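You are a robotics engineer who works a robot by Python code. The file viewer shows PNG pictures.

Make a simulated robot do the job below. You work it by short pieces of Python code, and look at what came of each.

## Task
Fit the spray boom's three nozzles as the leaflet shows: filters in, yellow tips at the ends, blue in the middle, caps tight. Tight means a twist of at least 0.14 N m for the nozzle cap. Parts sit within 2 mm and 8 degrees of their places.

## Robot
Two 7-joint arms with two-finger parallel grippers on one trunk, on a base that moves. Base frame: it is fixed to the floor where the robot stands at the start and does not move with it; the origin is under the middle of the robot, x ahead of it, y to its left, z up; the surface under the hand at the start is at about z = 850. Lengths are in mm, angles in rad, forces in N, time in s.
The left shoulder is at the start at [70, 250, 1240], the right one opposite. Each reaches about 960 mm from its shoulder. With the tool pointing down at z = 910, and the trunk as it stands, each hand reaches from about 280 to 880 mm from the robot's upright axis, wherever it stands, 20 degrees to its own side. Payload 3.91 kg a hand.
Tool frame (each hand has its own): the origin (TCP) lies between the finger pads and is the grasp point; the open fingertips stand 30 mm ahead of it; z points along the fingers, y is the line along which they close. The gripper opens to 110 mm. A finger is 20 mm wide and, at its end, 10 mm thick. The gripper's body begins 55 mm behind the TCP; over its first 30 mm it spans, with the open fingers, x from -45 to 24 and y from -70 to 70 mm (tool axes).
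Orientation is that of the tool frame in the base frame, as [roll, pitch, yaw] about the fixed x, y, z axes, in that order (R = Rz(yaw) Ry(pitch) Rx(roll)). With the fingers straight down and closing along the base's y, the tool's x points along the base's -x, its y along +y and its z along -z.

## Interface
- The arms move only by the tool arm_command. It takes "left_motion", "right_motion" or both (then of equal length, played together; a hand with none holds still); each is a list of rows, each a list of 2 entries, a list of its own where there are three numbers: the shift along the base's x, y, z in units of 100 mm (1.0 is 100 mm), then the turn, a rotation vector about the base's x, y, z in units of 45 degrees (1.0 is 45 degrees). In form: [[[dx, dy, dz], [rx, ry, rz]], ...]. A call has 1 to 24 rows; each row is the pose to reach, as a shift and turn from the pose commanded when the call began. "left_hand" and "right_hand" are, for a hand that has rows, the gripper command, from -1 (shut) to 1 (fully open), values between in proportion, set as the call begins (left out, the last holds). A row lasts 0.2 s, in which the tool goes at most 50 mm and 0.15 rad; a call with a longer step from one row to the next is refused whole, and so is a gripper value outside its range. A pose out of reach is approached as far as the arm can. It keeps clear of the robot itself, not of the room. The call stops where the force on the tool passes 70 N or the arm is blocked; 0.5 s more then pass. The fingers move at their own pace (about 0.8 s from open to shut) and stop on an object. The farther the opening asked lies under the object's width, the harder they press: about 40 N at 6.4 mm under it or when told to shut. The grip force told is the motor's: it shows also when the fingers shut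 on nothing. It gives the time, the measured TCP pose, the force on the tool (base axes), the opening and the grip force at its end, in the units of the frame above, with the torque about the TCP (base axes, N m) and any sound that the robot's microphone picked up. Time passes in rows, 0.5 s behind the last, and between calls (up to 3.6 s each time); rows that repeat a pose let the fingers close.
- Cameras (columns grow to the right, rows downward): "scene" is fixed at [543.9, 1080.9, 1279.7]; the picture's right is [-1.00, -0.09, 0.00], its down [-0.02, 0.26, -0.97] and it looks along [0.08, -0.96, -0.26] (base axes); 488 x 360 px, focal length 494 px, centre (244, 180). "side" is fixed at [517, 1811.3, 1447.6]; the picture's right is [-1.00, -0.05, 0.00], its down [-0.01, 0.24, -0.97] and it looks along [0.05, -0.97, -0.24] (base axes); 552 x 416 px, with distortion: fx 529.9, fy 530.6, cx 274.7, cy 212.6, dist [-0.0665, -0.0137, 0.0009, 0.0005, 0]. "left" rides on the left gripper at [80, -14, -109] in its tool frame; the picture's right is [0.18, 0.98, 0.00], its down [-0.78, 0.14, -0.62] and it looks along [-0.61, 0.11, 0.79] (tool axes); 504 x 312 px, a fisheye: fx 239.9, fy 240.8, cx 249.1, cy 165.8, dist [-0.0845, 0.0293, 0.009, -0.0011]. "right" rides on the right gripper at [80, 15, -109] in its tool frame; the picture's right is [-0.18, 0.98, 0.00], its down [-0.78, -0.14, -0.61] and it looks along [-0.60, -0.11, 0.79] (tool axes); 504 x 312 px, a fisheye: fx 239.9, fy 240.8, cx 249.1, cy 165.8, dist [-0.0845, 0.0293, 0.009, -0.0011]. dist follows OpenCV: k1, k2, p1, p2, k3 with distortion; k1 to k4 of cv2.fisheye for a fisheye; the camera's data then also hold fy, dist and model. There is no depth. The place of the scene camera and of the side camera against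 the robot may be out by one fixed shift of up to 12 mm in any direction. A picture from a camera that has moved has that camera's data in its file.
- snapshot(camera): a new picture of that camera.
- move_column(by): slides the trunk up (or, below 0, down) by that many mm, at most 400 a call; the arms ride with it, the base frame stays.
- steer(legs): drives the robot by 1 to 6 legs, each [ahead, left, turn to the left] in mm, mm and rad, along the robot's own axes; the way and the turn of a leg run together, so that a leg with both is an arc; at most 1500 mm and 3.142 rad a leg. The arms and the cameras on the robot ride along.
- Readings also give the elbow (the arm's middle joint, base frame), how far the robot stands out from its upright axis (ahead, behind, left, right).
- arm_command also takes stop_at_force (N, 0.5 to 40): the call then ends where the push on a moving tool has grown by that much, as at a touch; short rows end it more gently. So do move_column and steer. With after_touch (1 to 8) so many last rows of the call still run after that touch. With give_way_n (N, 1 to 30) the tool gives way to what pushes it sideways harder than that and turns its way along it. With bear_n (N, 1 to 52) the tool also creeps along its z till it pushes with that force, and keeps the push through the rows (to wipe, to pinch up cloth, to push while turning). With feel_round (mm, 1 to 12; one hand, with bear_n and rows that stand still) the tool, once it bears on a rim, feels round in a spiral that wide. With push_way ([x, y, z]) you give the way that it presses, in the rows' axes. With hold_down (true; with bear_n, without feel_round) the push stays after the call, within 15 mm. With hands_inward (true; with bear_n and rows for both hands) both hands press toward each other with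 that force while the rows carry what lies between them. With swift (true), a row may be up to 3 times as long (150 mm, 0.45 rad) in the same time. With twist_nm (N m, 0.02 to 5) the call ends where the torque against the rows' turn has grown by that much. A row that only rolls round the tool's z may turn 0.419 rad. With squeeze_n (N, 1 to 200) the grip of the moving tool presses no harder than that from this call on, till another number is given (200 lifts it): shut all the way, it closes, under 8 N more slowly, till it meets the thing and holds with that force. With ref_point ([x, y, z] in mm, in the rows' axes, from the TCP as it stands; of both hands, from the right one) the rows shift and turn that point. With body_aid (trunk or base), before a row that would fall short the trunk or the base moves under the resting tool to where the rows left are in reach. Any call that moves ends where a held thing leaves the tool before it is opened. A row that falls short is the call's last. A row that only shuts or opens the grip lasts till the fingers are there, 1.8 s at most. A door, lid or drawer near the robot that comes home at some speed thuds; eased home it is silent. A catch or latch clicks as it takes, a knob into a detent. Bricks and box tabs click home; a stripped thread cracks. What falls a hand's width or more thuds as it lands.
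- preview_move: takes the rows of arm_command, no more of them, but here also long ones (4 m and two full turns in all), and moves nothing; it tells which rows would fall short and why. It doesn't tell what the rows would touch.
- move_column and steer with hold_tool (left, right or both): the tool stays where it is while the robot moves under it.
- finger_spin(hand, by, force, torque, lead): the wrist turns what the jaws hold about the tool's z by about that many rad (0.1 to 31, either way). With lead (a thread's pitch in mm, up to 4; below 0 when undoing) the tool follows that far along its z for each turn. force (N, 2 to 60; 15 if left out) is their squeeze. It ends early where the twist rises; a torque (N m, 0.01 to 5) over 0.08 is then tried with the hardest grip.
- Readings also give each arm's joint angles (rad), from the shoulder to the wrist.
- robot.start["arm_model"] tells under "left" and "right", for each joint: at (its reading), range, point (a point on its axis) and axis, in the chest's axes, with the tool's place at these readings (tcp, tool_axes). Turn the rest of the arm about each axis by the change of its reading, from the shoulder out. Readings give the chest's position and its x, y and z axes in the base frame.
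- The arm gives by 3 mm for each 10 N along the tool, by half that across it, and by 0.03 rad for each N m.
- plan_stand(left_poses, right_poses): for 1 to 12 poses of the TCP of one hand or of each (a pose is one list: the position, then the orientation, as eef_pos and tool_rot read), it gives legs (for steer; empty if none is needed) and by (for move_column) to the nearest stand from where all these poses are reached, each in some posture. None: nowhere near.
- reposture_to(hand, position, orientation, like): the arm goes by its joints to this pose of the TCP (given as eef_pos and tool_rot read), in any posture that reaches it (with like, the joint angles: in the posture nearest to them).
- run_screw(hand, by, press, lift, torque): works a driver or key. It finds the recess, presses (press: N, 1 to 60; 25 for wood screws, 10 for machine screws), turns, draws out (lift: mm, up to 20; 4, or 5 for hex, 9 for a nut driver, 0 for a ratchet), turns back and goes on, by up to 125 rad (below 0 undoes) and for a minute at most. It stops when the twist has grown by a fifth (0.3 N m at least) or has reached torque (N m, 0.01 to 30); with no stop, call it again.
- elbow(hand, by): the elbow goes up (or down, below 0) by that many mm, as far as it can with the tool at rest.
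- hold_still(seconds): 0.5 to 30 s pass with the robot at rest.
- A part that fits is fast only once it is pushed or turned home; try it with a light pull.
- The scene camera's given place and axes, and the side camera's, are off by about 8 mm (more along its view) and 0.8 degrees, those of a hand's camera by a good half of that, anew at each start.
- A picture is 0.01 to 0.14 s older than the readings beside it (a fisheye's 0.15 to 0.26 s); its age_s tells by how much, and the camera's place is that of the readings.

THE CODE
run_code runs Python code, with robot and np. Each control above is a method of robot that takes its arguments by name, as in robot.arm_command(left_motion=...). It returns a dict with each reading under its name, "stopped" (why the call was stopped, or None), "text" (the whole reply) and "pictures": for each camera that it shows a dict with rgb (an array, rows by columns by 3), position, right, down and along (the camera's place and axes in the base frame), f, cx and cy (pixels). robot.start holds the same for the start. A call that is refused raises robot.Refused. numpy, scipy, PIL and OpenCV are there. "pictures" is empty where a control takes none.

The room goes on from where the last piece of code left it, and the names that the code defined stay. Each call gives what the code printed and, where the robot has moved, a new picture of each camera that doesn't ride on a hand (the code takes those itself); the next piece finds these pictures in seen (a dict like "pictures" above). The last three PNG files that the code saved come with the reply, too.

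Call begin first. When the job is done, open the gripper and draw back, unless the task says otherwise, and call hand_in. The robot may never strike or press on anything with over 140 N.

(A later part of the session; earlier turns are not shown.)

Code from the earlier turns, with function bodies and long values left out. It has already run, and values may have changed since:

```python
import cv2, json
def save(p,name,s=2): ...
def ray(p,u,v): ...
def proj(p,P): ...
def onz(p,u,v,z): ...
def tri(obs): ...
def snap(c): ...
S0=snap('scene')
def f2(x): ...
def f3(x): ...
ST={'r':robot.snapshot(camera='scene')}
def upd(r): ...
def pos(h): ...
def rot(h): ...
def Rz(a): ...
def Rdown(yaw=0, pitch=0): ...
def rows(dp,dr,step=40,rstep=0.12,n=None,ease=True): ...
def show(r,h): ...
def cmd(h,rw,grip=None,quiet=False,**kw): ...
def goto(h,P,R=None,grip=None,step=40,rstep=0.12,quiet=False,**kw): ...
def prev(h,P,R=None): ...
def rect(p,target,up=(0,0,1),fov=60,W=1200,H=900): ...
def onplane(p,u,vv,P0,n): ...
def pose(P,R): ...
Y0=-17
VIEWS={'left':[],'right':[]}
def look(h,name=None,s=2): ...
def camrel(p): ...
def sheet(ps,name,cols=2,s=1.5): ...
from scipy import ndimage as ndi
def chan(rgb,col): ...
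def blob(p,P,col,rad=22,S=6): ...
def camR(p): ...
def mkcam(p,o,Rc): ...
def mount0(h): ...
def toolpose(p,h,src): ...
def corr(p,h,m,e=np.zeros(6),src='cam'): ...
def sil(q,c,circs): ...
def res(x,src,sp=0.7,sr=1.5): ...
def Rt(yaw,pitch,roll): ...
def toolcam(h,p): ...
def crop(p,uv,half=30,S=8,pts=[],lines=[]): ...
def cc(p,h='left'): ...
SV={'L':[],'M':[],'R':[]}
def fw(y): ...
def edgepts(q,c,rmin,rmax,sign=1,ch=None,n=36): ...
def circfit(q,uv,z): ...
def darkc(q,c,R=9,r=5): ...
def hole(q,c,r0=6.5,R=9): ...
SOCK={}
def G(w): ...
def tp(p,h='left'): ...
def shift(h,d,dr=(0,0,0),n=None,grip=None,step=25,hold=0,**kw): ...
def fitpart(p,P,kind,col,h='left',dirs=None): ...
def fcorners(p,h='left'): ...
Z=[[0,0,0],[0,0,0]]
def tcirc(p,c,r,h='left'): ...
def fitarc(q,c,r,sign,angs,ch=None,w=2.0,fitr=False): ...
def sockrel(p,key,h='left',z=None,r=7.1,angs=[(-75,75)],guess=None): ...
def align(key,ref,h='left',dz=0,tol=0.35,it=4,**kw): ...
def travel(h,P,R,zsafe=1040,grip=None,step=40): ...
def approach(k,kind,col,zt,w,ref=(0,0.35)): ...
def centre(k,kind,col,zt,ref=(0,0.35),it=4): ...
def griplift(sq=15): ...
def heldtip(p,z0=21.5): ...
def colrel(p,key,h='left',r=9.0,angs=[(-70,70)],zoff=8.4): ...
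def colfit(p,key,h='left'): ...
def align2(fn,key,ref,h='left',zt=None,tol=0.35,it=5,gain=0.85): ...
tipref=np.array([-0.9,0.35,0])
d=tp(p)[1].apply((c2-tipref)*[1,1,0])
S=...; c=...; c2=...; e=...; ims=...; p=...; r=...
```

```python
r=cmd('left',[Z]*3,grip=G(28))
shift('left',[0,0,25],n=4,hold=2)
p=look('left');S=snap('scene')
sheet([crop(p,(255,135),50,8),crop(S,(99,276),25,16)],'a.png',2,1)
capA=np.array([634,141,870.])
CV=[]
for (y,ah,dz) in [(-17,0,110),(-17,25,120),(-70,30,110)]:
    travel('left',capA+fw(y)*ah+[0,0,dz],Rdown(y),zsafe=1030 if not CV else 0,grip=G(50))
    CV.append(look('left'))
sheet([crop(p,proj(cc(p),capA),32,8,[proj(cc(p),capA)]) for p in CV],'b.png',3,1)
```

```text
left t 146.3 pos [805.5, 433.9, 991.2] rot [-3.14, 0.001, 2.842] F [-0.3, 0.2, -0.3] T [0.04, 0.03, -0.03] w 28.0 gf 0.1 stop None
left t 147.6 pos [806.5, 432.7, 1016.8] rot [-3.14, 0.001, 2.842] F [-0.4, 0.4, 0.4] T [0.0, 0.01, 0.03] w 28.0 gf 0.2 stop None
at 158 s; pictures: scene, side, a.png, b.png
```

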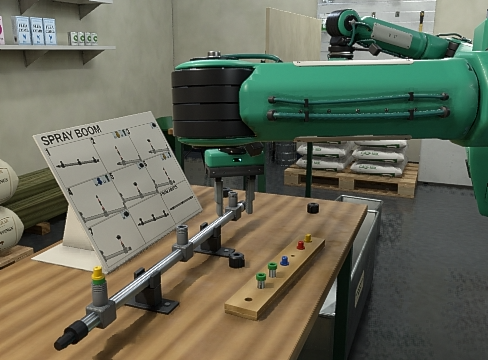

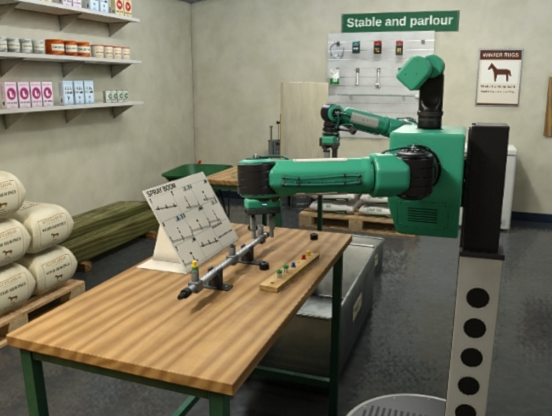

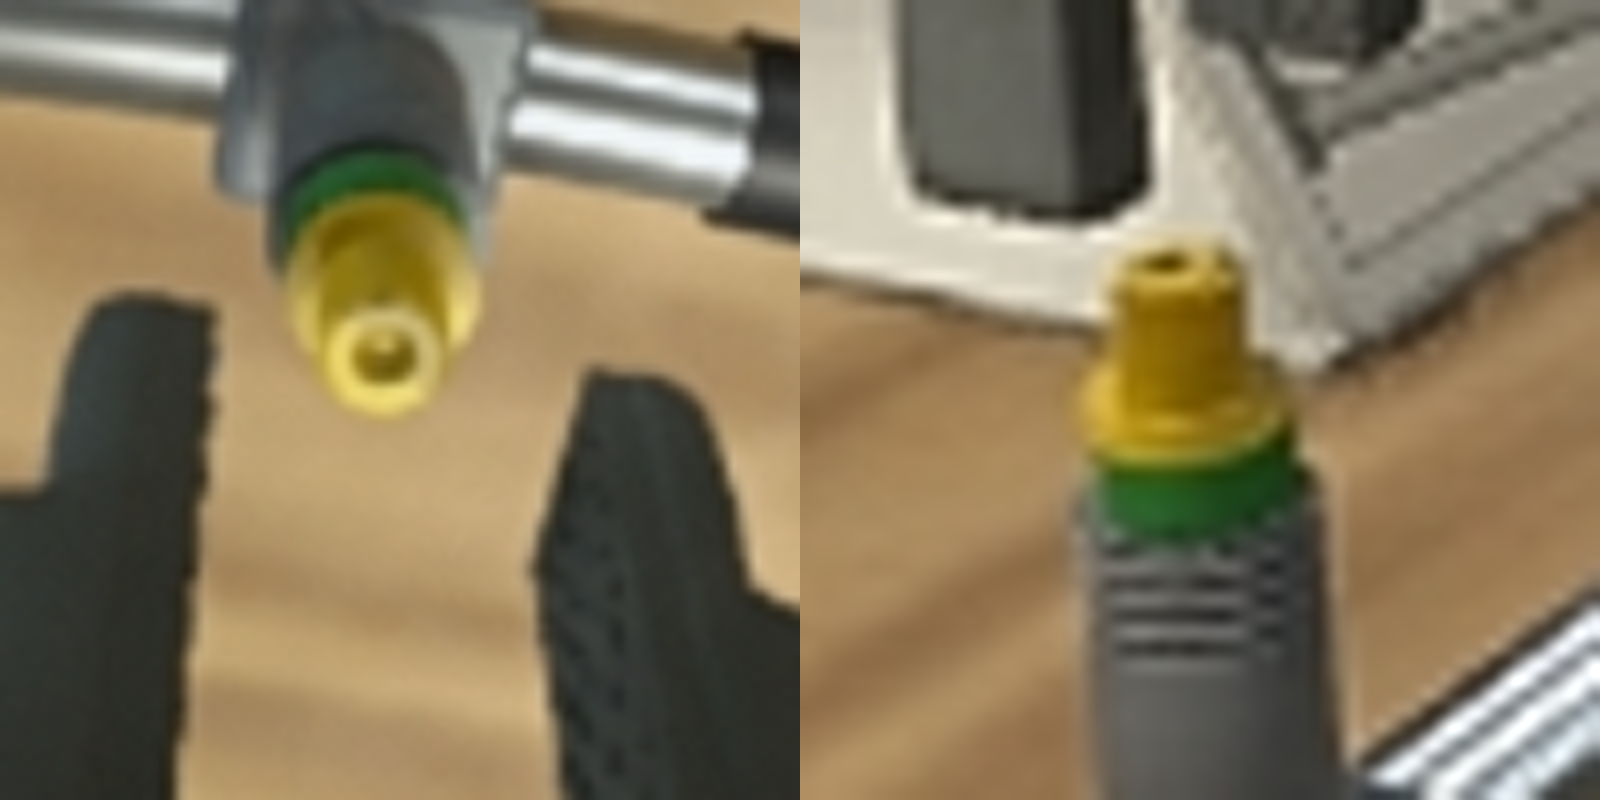

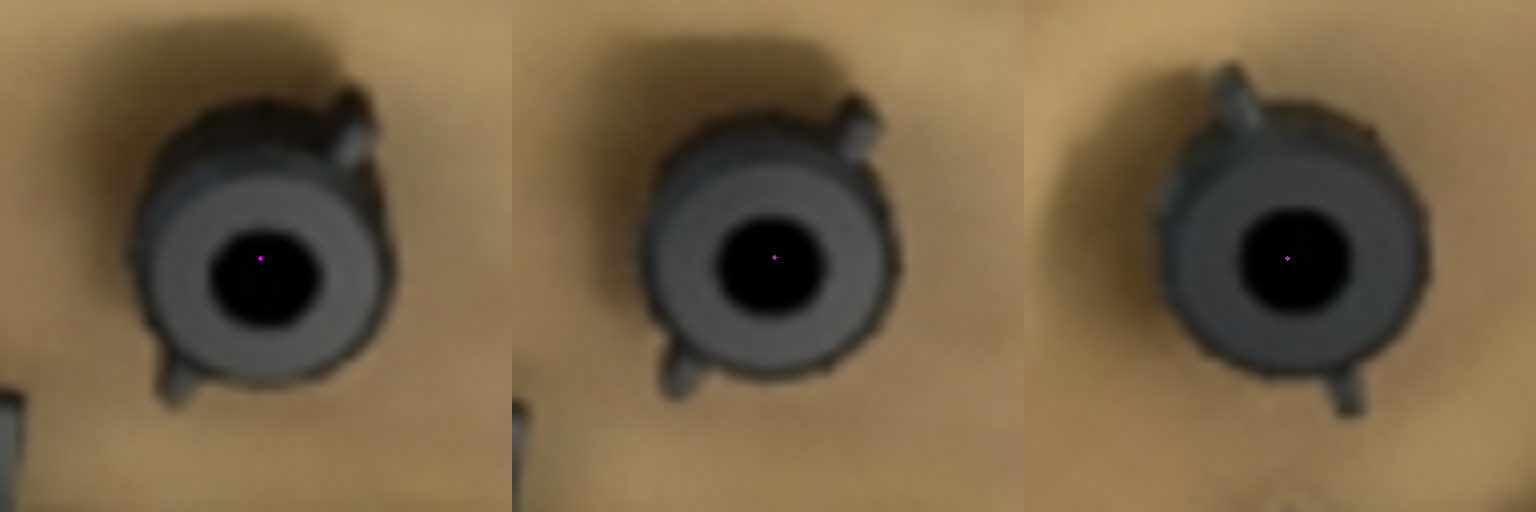

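```python
def capfit(views,c,h='left'):
    c=np.array(c,float)
    for it in range(2):
        obs=[];rr=[]
        for p in views:
            q=cc(p,h);cx,r,e,uv=hole(q,c,6.5,R=7);obs.append((q,*proj(q,cx)));rr.append((*cx[:2],r,e))
        c,er=tri(obs)
    print(c,er);print(np.array(rr));return c
def topview(q,c,R=32,S=8):
    g=np.arange(-R,R,1/S);X,Y=np.meshgrid(g,g)
    uv=proj(q,np.stack([c[0]-Y,c[1]-X,0*X+c[2]],-1)).astype(np.float32)
    return cv2.remap(q['rgb'],uv[...,0],uv[...,1],cv2.INTER_CUBIC)
def wing(q,c,r=18.5,dz=-2):
    A=np.radians(np.arange(0,360,1.));img=q['rgb'].astype(float);ch=(img[...,0]-img[...,2])/(img.sum(2)+30)
    v=0
    for rr in (r-1,r,r+1):
        uv=proj(q,np.stack([c[0]+rr*np.cos(A),c[1]+rr*np.sin(A),0*A+c[2]+dz],1));v=v+ndi.map_coordinates(ch,[uv[:,1],uv[:,0]],order=1)
    v=ndi.gaussian_filter1d(v[:180]+v[180:],3,mode='wrap');return int(v.argmin())
extra=[VIEWS['left'][i] for i in (3,4,7,9)]
cA=capfit(CV+extra,[635,141,873])
print([wing(cc(p),cA) for p in CV])
ims=[]
for p in CV+extra[:3]:
    im=topview(cc(p),cA)
    for r in (6.5,15,21): cv2.circle(im,(256,256),int(r*8),(255,0,255),1)
    ims.append(im)
sheet(ims,'a.png',3,1)
S=snap('scene');sheet([crop(S0,(140,280),100,4),crop(S,(140,280),100,4)],'b.png',2,1)
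```

```text
[634.24 141.3  873.09] [1.2, 0.8, 0.5, 1.1, 0.6, 0.6, 0.7]
[[635.58 141.33   6.38   0.1 ]
 [634.34 140.54   6.31   0.11]
 [634.4  141.82   6.35   0.1 ]
 [633.08 141.     6.23   0.1 ]
 [633.87 141.76   6.37   0.07]
 [633.76 140.94   6.02   0.19]
 [634.68 141.87   6.23   0.18]]
[141, 141, 140]
at 158 s; pictures: a.png, b.png
```

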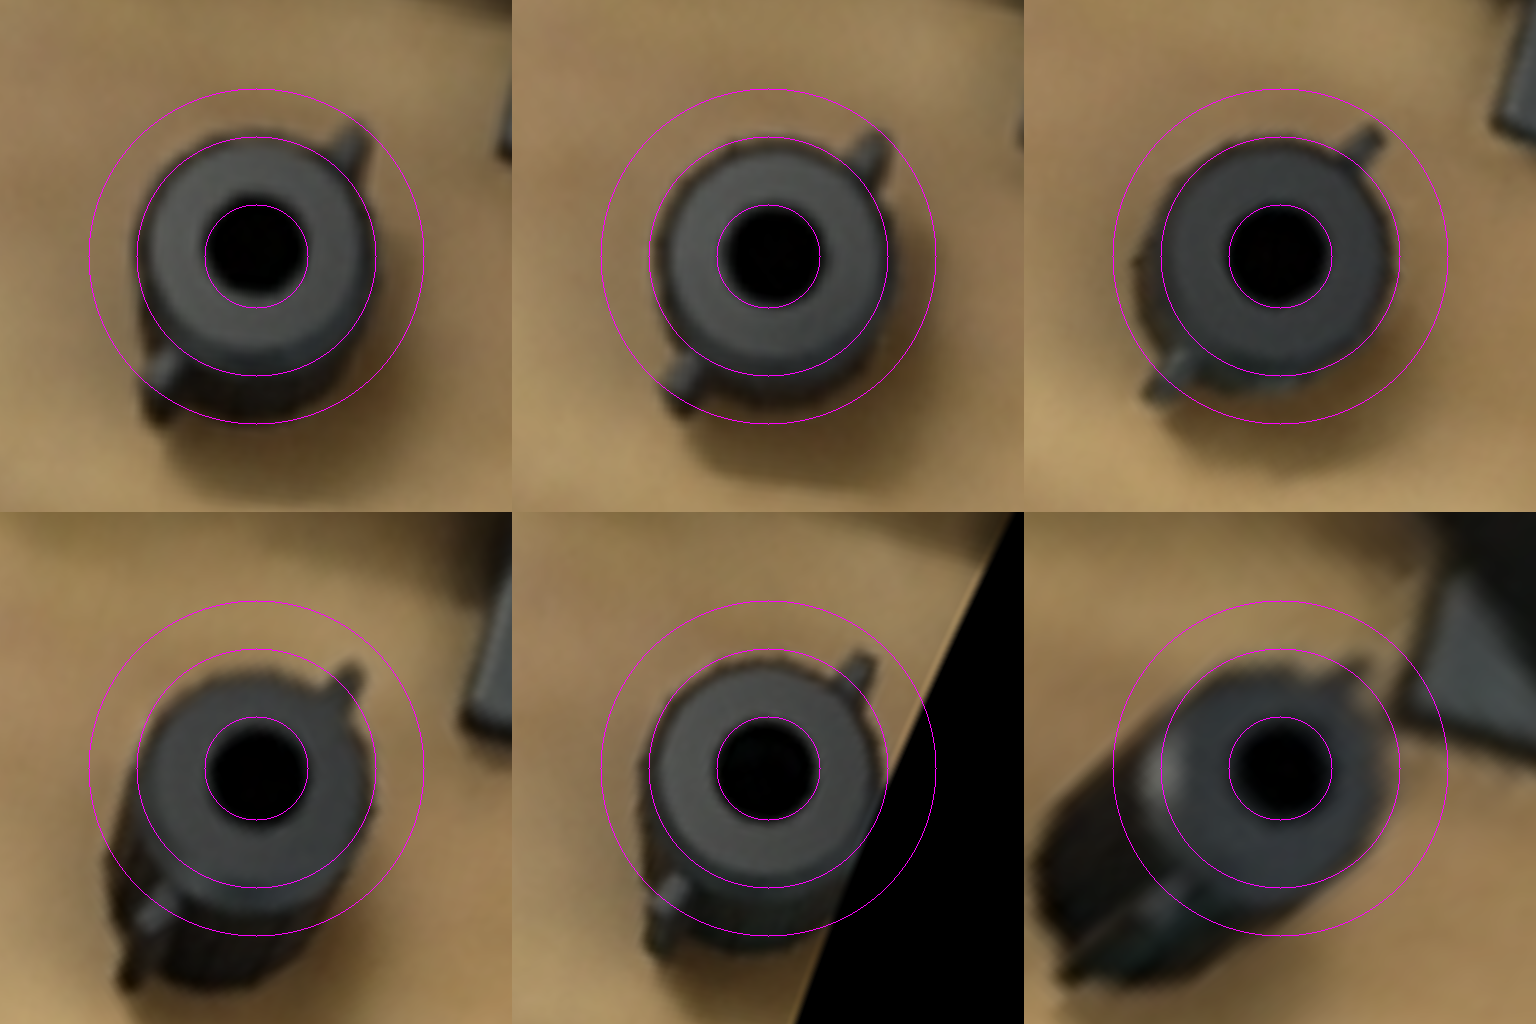

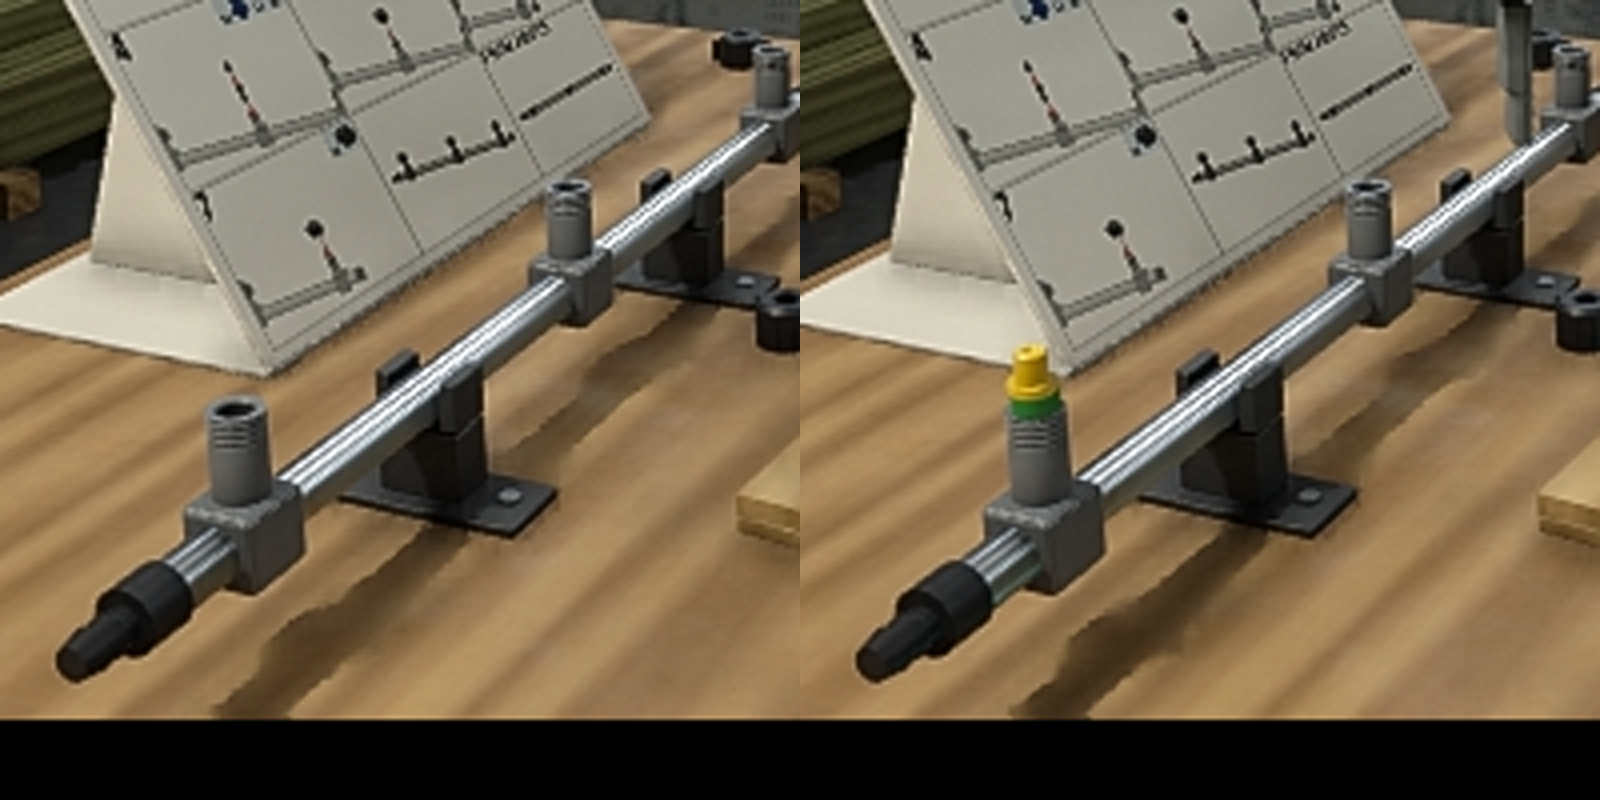

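```python
def caprel(p,c,h,R=6):
    P,Rr=tp(p,h);t=Rr.inv().apply(np.asarray(c)-P)
    t2,r,e,uv=hole(toolcam(h,p),t,6.4,R=R);return t2,t,r,e
def capapproach(h,c,yaw,zt=12.5,ref=(0,0.35),zsafe=0):
    travel(h,np.asarray(c)+[0,0,45],Rdown(yaw),zsafe=zsafe,grip=G(46))
    p=look(h);t,t0,r,e=caprel(p,c,h);print(t,t0,r,e)
    d=tp(p,h)[1].apply([t[0]-ref[0],t[1]-ref[1],0])
    r=shift(h,[d[0],d[1],-(t[2]-zt)],n=8,hold=1,stop_at_force=5)
    if r['stopped']: return None
    for i in range(4):
        p=look(h);t,t0,r,e=caprel(p,c,h);print(t,t0,r,e)
        dx=t[0]-ref[0];dy=t[1]-ref[1]
        if abs(dx)<0.6 and abs(dy)<1.0 or i==3: break
        d=tp(p,h)[1].apply([dx*.7,dy*.7,0]);shift(h,[d[0],d[1],0],n=3,hold=1,quiet=True,stop_at_force=5)
    sheet([crop(p,proj(toolcam(h,p),t+[0,0,8]),55,7,fcorners(p,h),[tcirc(p,t,6.4,h),tcirc(p,t+[0,0,22],15,h)])],'a.png',1,1)
    return t
t=capapproach('left',cA,-39)
```

```text
[ 2.21  0.47 46.33] [ 2.71  0.13 46.33] 6.556456394198045 0.09919100229930373
left t 162.2 pos [634.2, 139.5, 887.8] rot [-3.141, 0.0, 2.46] F [0.3, -1.0, 0.5] T [0.02, -0.01, -0.03] w 45.9 gf 0.0 stop None
[ 2.24  1.31 14.42] [ 0.67  1.97 14.42] 6.472913478912994 0.14862429762997664
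[-0.23  1.11 14.54] [-1.99  1.46 14.54] 6.573127813061119 0.12887534783946505
at 163 s; pictures: scene, side, a.png
```

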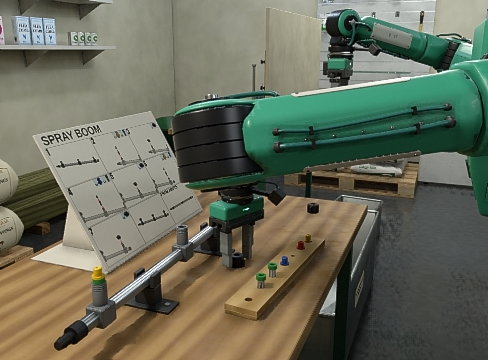

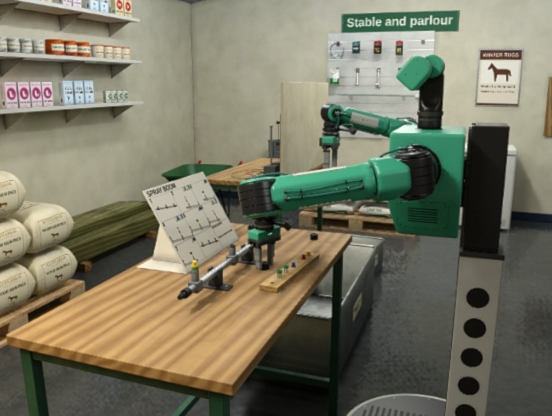

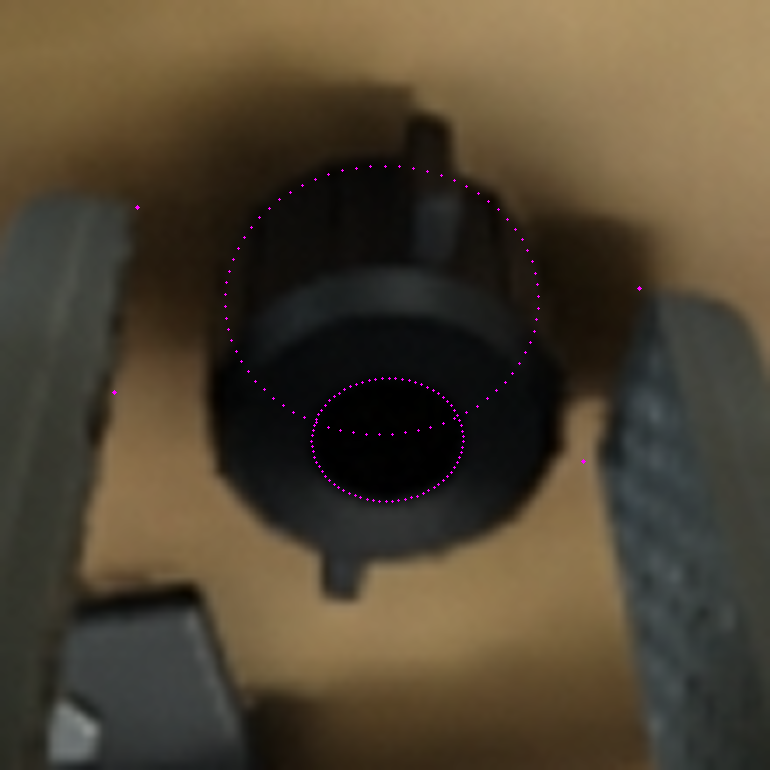

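```python
r=cmd('left',[Z]*7,grip=-1,squeeze_n=20)
shift('left',[0,0,30],n=4,hold=2,stop_at_force=8)
p=look('left');tc,rr,e,uv=hole(toolcam('left',p),[0,0.4,14.5],6.4,R=4);print(tc,rr,e)
travel('left',SOCK['L']+[0,0,75],Rdown(Y0))
p=look('left');S=snap('scene');tc,rr,e,uv=hole(toolcam('left',p),[0,0.4,14.5],6.4,R=4);print(tc,rr,e)
P,Rr=tp(p);c=Rr.inv().apply(SOCK['L']-P);print(c,ST['r']['left_joint angles'],ST['r']['chest position'])
sheet([crop(p,(255,135),50,8,[],[tcirc(p,c,9),tcirc(p,tc,6.4),tcirc(p,tc+[0,0,22.5],15)]),crop(S,(99,262),33,12)[:792,:792].repeat(1,0)][:1]+[crop(S,(99,262),40,10)],'a.png',2,1)
```

```text
left t 165.6 pos [633.0, 141.4, 888.1] rot [-3.137, 0.0, 2.461] F [-0.6, 0.3, 1.2] T [0.0, 0.03, 0.04] w 29.2 gf 19.5 stop None
left t 167.4 pos [631.4, 141.2, 916.7] rot [-3.137, 0.002, 2.461] F [0.6, 0.6, -0.7] T [0.02, -0.01, -0.01] w 29.2 gf 19.9 stop None
[-1.18  0.13 14.5 ] 5.643950549896088 0.43440891799410686
[-1.11  0.17 14.5 ] 5.818883220607974 0.4342977812579
[-2.38 -0.35 75.96] [1.614, 1.026, -1.653, 1.56, -1.548, 1.518, -2.613] [89.3, 226.4, 1224.4]
at 173 s; pictures: scene, side, a.png
```

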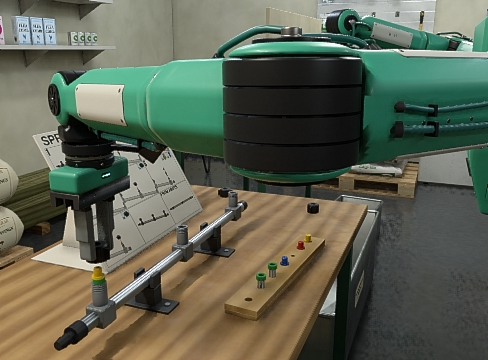

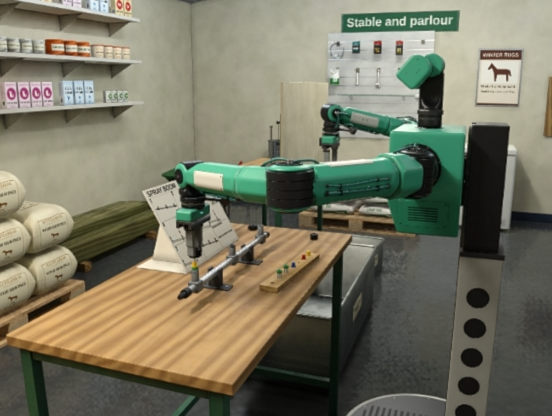

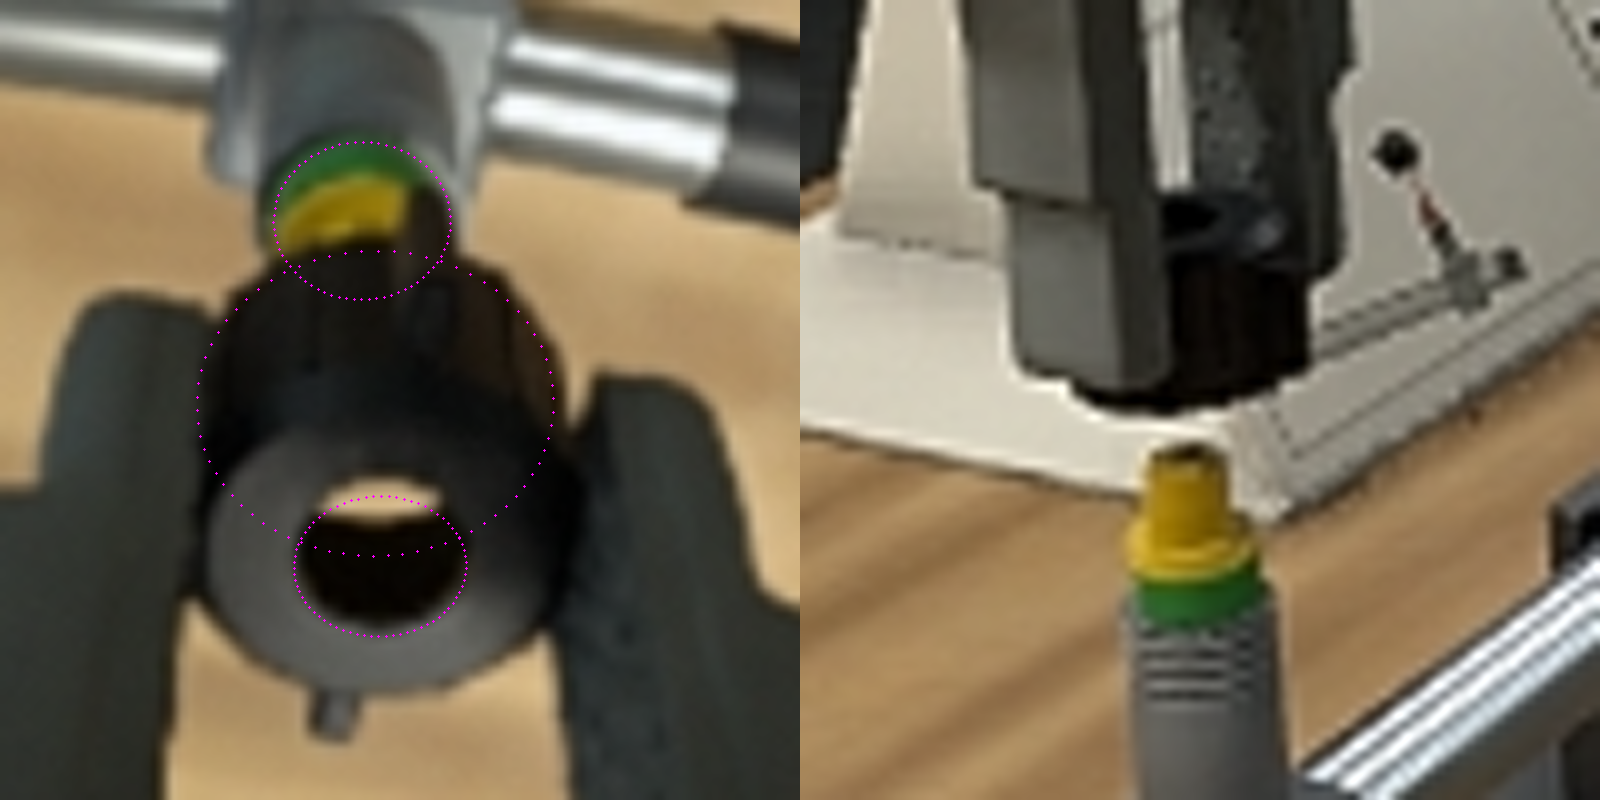

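```python
def planeimg(q,c,yaw,U0=(-30,18),W0=(-45,45),S=3):
    us=np.arange(U0[0],U0[1],1/S);ws=np.arange(W0[0],W0[1],1/S);Wg,Ug=np.meshgrid(ws,us)
    P=np.asarray(c)+Ug[...,None]*fw(yaw)+Wg[...,None]*fw(yaw+90)
    uv=proj(q,P).astype(np.float32);return cv2.remap(q['rgb'],uv[...,0],uv[...,1],cv2.INTER_CUBIC)
ims=[]
for z in (912,918,924):
    for p_ in SV['L']:
        q=cc(p_);c_,_,_,_=hole(q,SOCK['L']);im=planeimg(q,[c_[0],c_[1],z],-16.8,(-30,30),(-35,35),5)
        cv2.rectangle(im,(175-75,150-70),(175+75,150+70),(255,0,255),1);cv2.circle(im,(175,150),55,(255,0,255),1);ims.append(im)
sheet(ims,'a.png',4,1)
tc,rr,e=fitarc(toolcam('left',p),[0,0.4,14.5],6.5,1,[(80,280)]);print(tc,rr,e)
```

```text
[-0.15  0.12 14.5 ] 6.497890852113606 0.19182088651271378
at 173 s; pictures: a.png
```

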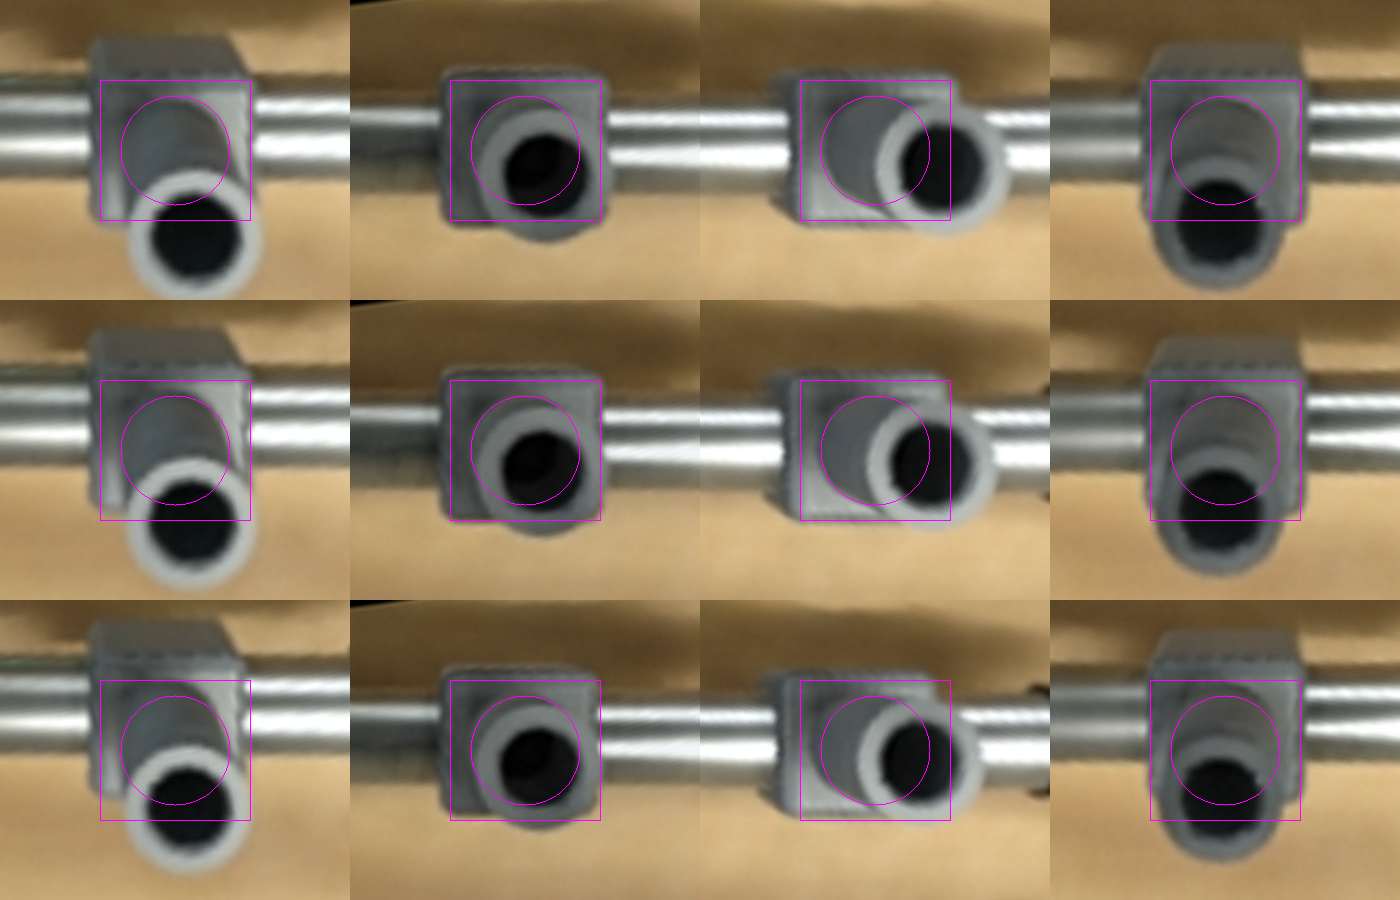

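```python
for i,p_ in enumerate(VIEWS['left']):
    if np.hypot(*(p_['tcp']-SOCK['L'])[:2])<6: print(i,p_['tcp'],p_['w'])
def feat(im):
    a=im.astype(np.float32);f=(a[...,0]-a[...,2])/(a.sum(2)+30);g=np.log(a.mean(2)+20)
    g=g-ndi.gaussian_filter(g,9)
    return np.dstack([f*4,g*0.5])
def track(p,key,ref,reft,h='left',hr='left',zp=905):
    Pr,Rr=tp(ref,hr);cr=Pr+Rr.apply(reft);cr[2]=zp
    T=feat(planeimg(cc(ref,hr),cr,-16.8,(-32,-2),(-40,40),4))
    c=np.array([*SOCK[key][:2],zp])
    I=feat(planeimg(cc(p,h),c,-16.8,(-38,4),(-46,46),4))
    m=cv2.matchTemplate(I.astype(np.float32),T.astype(np.float32),cv2.TM_CCOEFF_NORMED);i,j=np.unravel_index(m.argmax(),m.shape)
    c=c+fw(-16.8)*(i/4-6)+fw(73.2)*(j/4-6);c[2]=SOCK[key][2]
    P,R_=tp(p,h);return R_.inv().apply(c-P),m.max()
```

```text
15 [ 809.2  431.4 1005.5] 109.9
31 [ 805.2  431.  1013. ] 17.1
32 [ 805.5  431.8 1008.2] 17.1
33 [ 805.5  431.8 1008.2] 17.1
34 [ 805.5  433.2 1005.4] 17.1
35 [806.7 433.1 979.9] 17.1
36 [ 802.9  433.  1005.9] 32.0
44 [ 806.3  432.2 1013.1] 10.9
45 [ 806.3  432.2 1013.1] 10.9
46 [ 808.   434.5 1003.5] 10.9
47 [ 805.7  434.1 1002.8] 10.9
48 [ 804.5  434.5 1003.7] 10.9
49 [ 805.6  432.8 1003.8] 10.9
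50 [805.2 433.1 999.9] 10.9
51 [804.4 433.6 998.5] 10.9
52 [804.1 433.7 992.8] 10.9
53 [ 806.5  432.7 1016.8] 28.0
61 [ 805.3  435.1 1024.2] 29.2
at 173 s; pictures: none, as the robot has not moved
```

```python
VL=VIEWS['left']
REF1=(VL[34],np.array([0.12,0.38,57.6]));REF2=(VL[35],np.array([0.1,0.3,31.6]))
for i in (31,33,35,49,50,52,61): print(i,track(VL[i],'L',*REF1),track(VL[i],'L',*REF2))
def trk(p,key,h='left'):
    a,s1=track(p,key,*REF1,h=h);b,s2=track(p,key,*REF2,h=h)
    w=np.clip((a[2]-32)/26,0,1);P,Rr=tp(p,h)
    return a*w+b*(1-w),Rr.inv().apply(SOCK[key]-P),min(s1,s2)
capref=np.array([-0.1,0.3,0])
def stepdown(fn,key,ref,zs,h='left',F=3,gain=0.7):
    for zt in zs:
        p=look(h);c2,c,e=fn(p,key,h);d=tp(p,h)[1].apply((c2-ref)*[1,1,0]);print('off',c2,'pred',c,round(float(e),2),'d',d[:2])
        dz=-(c2[2]-zt)
        r=shift(h,[d[0]*gain,d[1]*gain,dz],n=max(3,int(abs(dz)/1.5)),stop_at_force=F)
        if r['stopped']: break
    p=look(h);c2,c,e=fn(p,key,h);print('off',c2,'pred',c,round(float(e),2));return p,c2,r
p,c2,r=stepdown(trk,'L',capref,[64,52,44])
S=snap('scene')
sheet([crop(p,(255,135),50,8),crop(S,(99,272),33,12)[:792,:792]][:1]+[crop(S,(99,275),25,16)],'a.png',2,1)
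```

```text
31 (array([ 0.96,  2.88, 65.42]), np.float32(0.9822308)) (array([ 0.96,  3.88, 65.42]), np.float32(0.97076464))
33 (array([ 1.13,  1.44, 60.71]), np.float32(0.9818003)) (array([ 0.88,  2.44, 60.71]), np.float32(0.9719567))
35 (array([ 0.36, -0.54, 32.42]), np.float32(0.9923211)) (array([ 0.12,  0.21, 32.42]), np.float32(0.9994588))
49 (array([ 0.  ,  0.91, 55.46]), np.float32(0.98037493)) (array([ 0.01,  1.66, 55.46]), np.float32(0.9701973))
50 (array([ 0.59,  0.83, 51.73]), np.float32(0.9969462)) (array([ 0.35,  1.58, 51.73]), np.float32(0.99203604))
52 (array([-0.96,  0.62, 43.75]), np.float32(0.9956101)) (array([-0.95,  1.37, 43.75]), np.float32(0.99528086))
61 (array([-1.88, -0.61, 75.96]), np.float32(0.9758671)) (array([-1.87,  0.14, 75.96]), np.float32(0.96301264))
off [-1.88 -0.61 75.96] pred [-2.38 -0.35 75.96] 0.96 d [ 1.43 -1.39]
left t 174.8 pos [805.6, 433.3, 1011.2] rot [-3.139, 0.002, 2.841] F [0.7, -0.2, -0.3] T [0.02, 0.01, 0.02] w 29.2 gf 19.6 stop None
off [ 0.24 -0.   63.49] pred [-0.75  1.01 63.49] 0.97 d [-0.42 -0.19]
left t 176.6 pos [804.0, 433.0, 999.8] rot [-3.139, 0.003, 2.841] F [0.3, 0.5, 0.2] T [-0.01, 0.01, 0.0] w 29.2 gf 19.5 stop None
off [-1.05  1.05 51.17] pred [-1.24  1.35 51.17] 0.97 d [1.13 0.43]
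left t 177.8 pos [805.3, 434.6, 993.9] rot [-3.139, 0.003, 2.841] F [1.1, -0.2, 0.3] T [0.02, -0.02, -0.01] w 29.2 gf 18.9 stop None
off [-0.1   0.2  45.64] pred [-1.23  0.1  45.64] 0.97
at 178 s; pictures: scene, side, a.png
```

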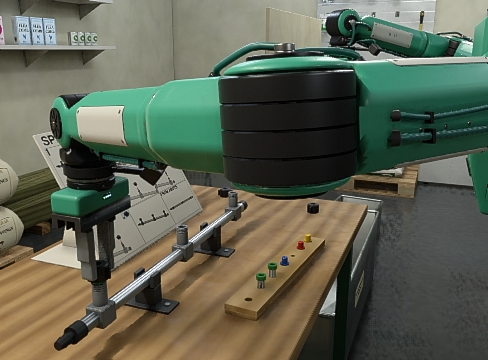

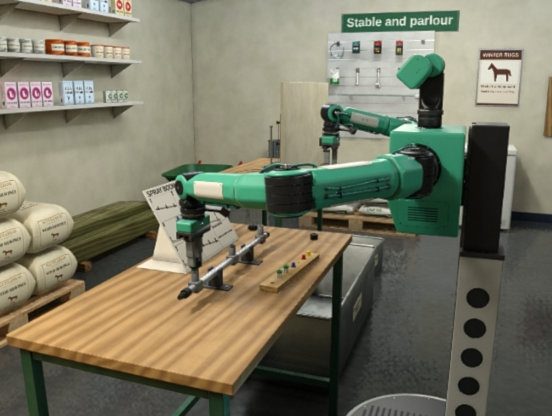

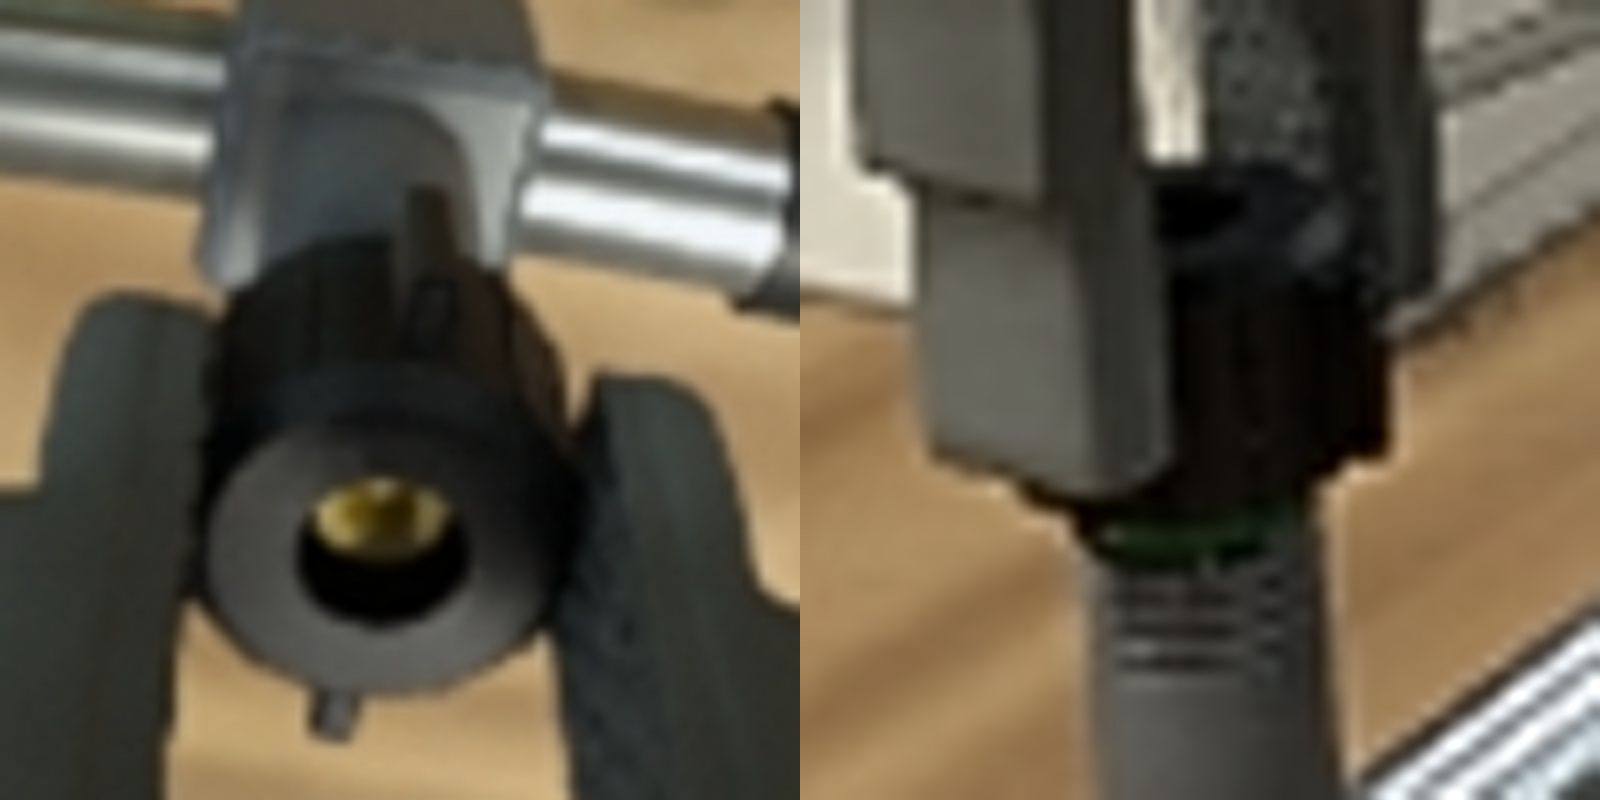

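```python
p,c2,r=stepdown(trk,'L',capref,[39,24],F=3)
print(r['text'][-300:])
S=snap('scene')
sheet([crop(p,(255,145),50,8),crop(S,(99,278),25,16)],'a.png',2,1)
```

```text
off [-0.1   0.2  45.64] pred [-1.23  0.1  45.64] 0.97 d [-0.03 -0.1 ]
left t 179.2 pos [806.3, 434.5, 989.1] rot [-3.139, 0.003, 2.841] F [1.1, 0.9, -0.6] T [0.01, -0.02, -0.01] w 29.2 gf 19.2 stop stopped in row 4 (left hand): the force on the tool changed by as much as was asked; the commanded pose now lies on the row's line, as far along as the tool got
off [ 0.08  0.32 40.85] pred [-0.01 -0.34 40.85] 0.97
.0, 710.0]
chest position: [89.3, 226.3, 1224.4]
chest axes: [[0.9565, -0.2917, -0.0033], [0.2917, 0.9565, 0.0001], [0.0031, -0.0011, 1.0]]
stopped in row 4 (left hand): the force on the tool changed by as much as was asked; the commanded pose now lies on the row's line, as far along as the tool got
at 179 s; pictures: scene, side, a.png
```

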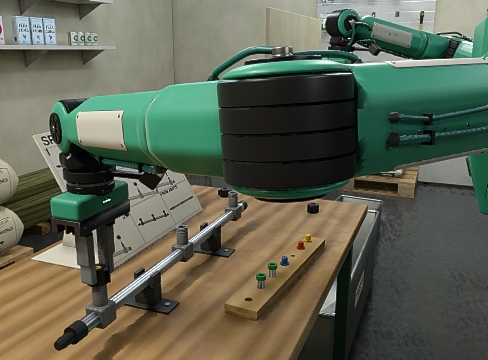

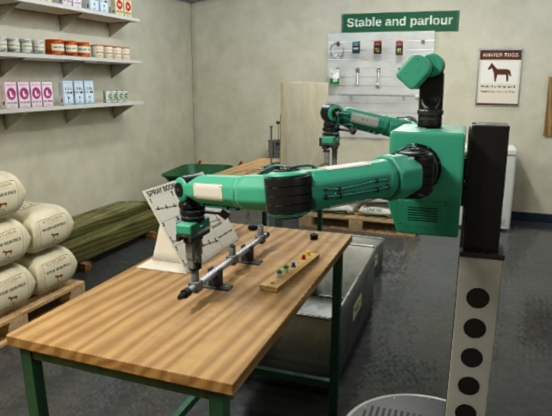

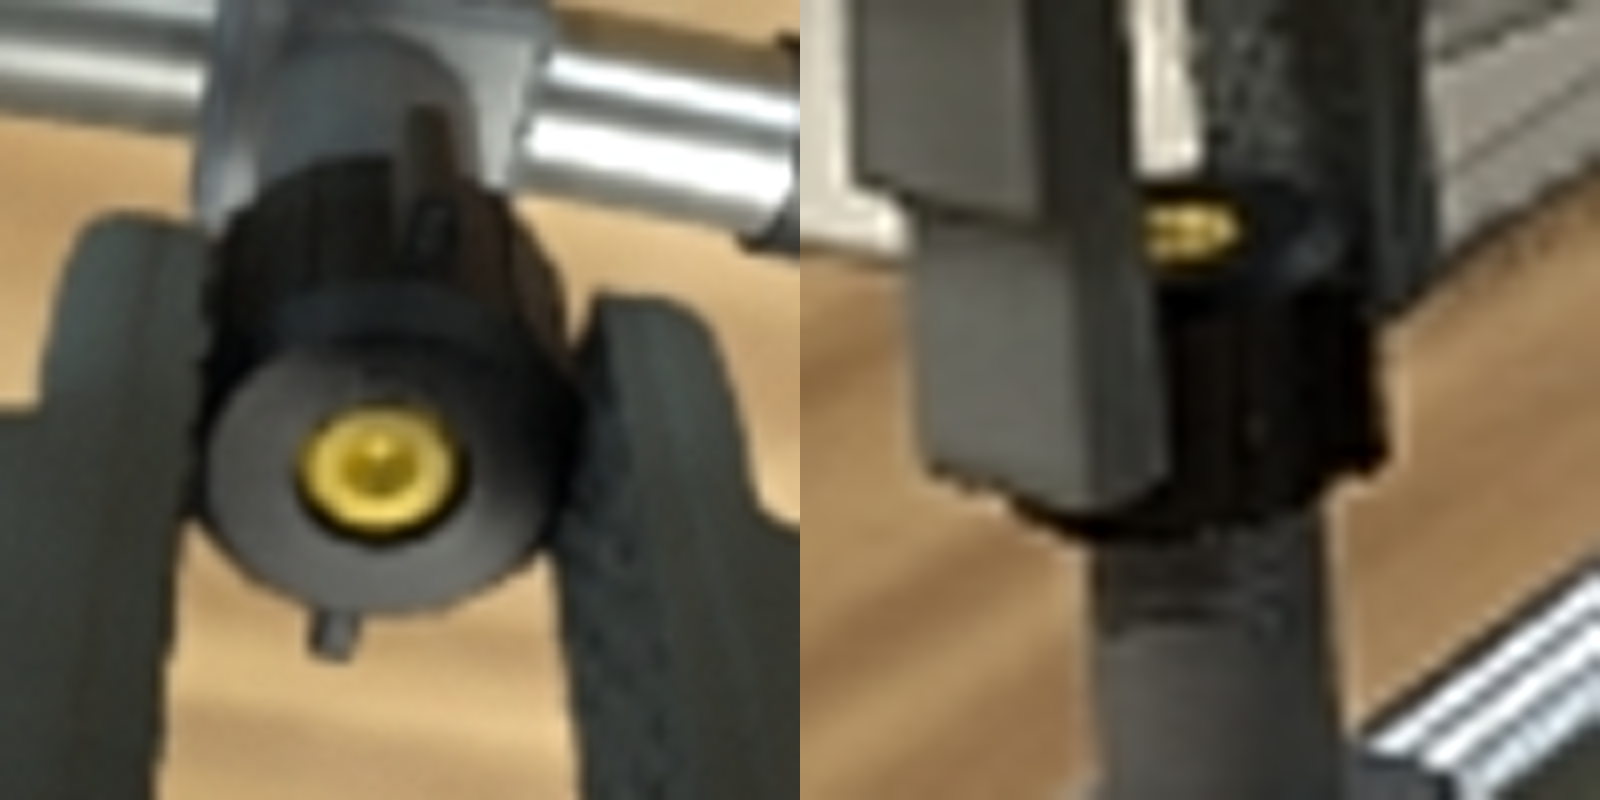

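```python
r=cmd('left',[Z]*8,bear_n=5);print(r['text'])
p=look('left');print(trk(p,'L'))
S=snap('scene')
sheet([crop(p,(255,145),50,8),crop(S,(99,278),25,16)],'a.png',2,1)
```

```text
left t 181.1 pos [806.2, 434.2, 989.0] rot [-3.141, 0.005, 2.842] F [0.0, 1.4, 5.8] T [0.04, 0.03, 0.03] w 29.2 gf 19.3 stop None
time_s: 181.1
left_eef_pos: [806.2, 434.2, 989.0]
left_tool_rot: [-3.141, 0.005, 2.842]
left_force: [0.0, 1.4, 5.8]
left_mean force: [0.05, 0.77, 4.59]
left_ft_torque: [0.04, 0.03, 0.03]
left_grip_width: 29.2
left_grip_force: 19.3
left_joint angles: [1.555, 1.014, -1.663, 1.543, -1.578, 1.457, -2.615]
left_elbow: [536.4, 693.5, 1219.6]
right_eef_pos: [399.1, -299.9, 1151.5]
right_tool_rot: [-3.14, -0.004, 2.844]
right_force: [-0.6, -0.6, -0.1]
right_mean force: [0.06, 0.12, -0.11]
right_ft_torque: [0.02, -0.03, 0.0]
right_grip_width: 110.0
right_grip_force: 0.1
right_joint angles: [1.922, 1.354, -1.627, 2.066, -1.367, 1.787, -2.409]
right_elbow: [61.9, -434.2, 1257.4]
left joints allow a turn about the tool's z of: [0.349, -5.585]
trunk travel left (down, up): [-660.0, 280.0]
robot x, y, heading: [88.1, 223.2, -0.295]
stands out: [682.0, 290.0, 652.0, 710.0]
chest position: [86.6, 224.0, 1224.0]
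chest axes: [[0.9565, -0.2917, -0.0027], [0.2917, 0.9565, 0.0003], [0.0025, -0.0011, 1.0]]
(array([ 0.12,  0.4 , 40.78]), array([ 0.04, -0.1 , 40.78]), np.float32(0.9738164))
at 181 s; pictures: scene, side, a.png
```

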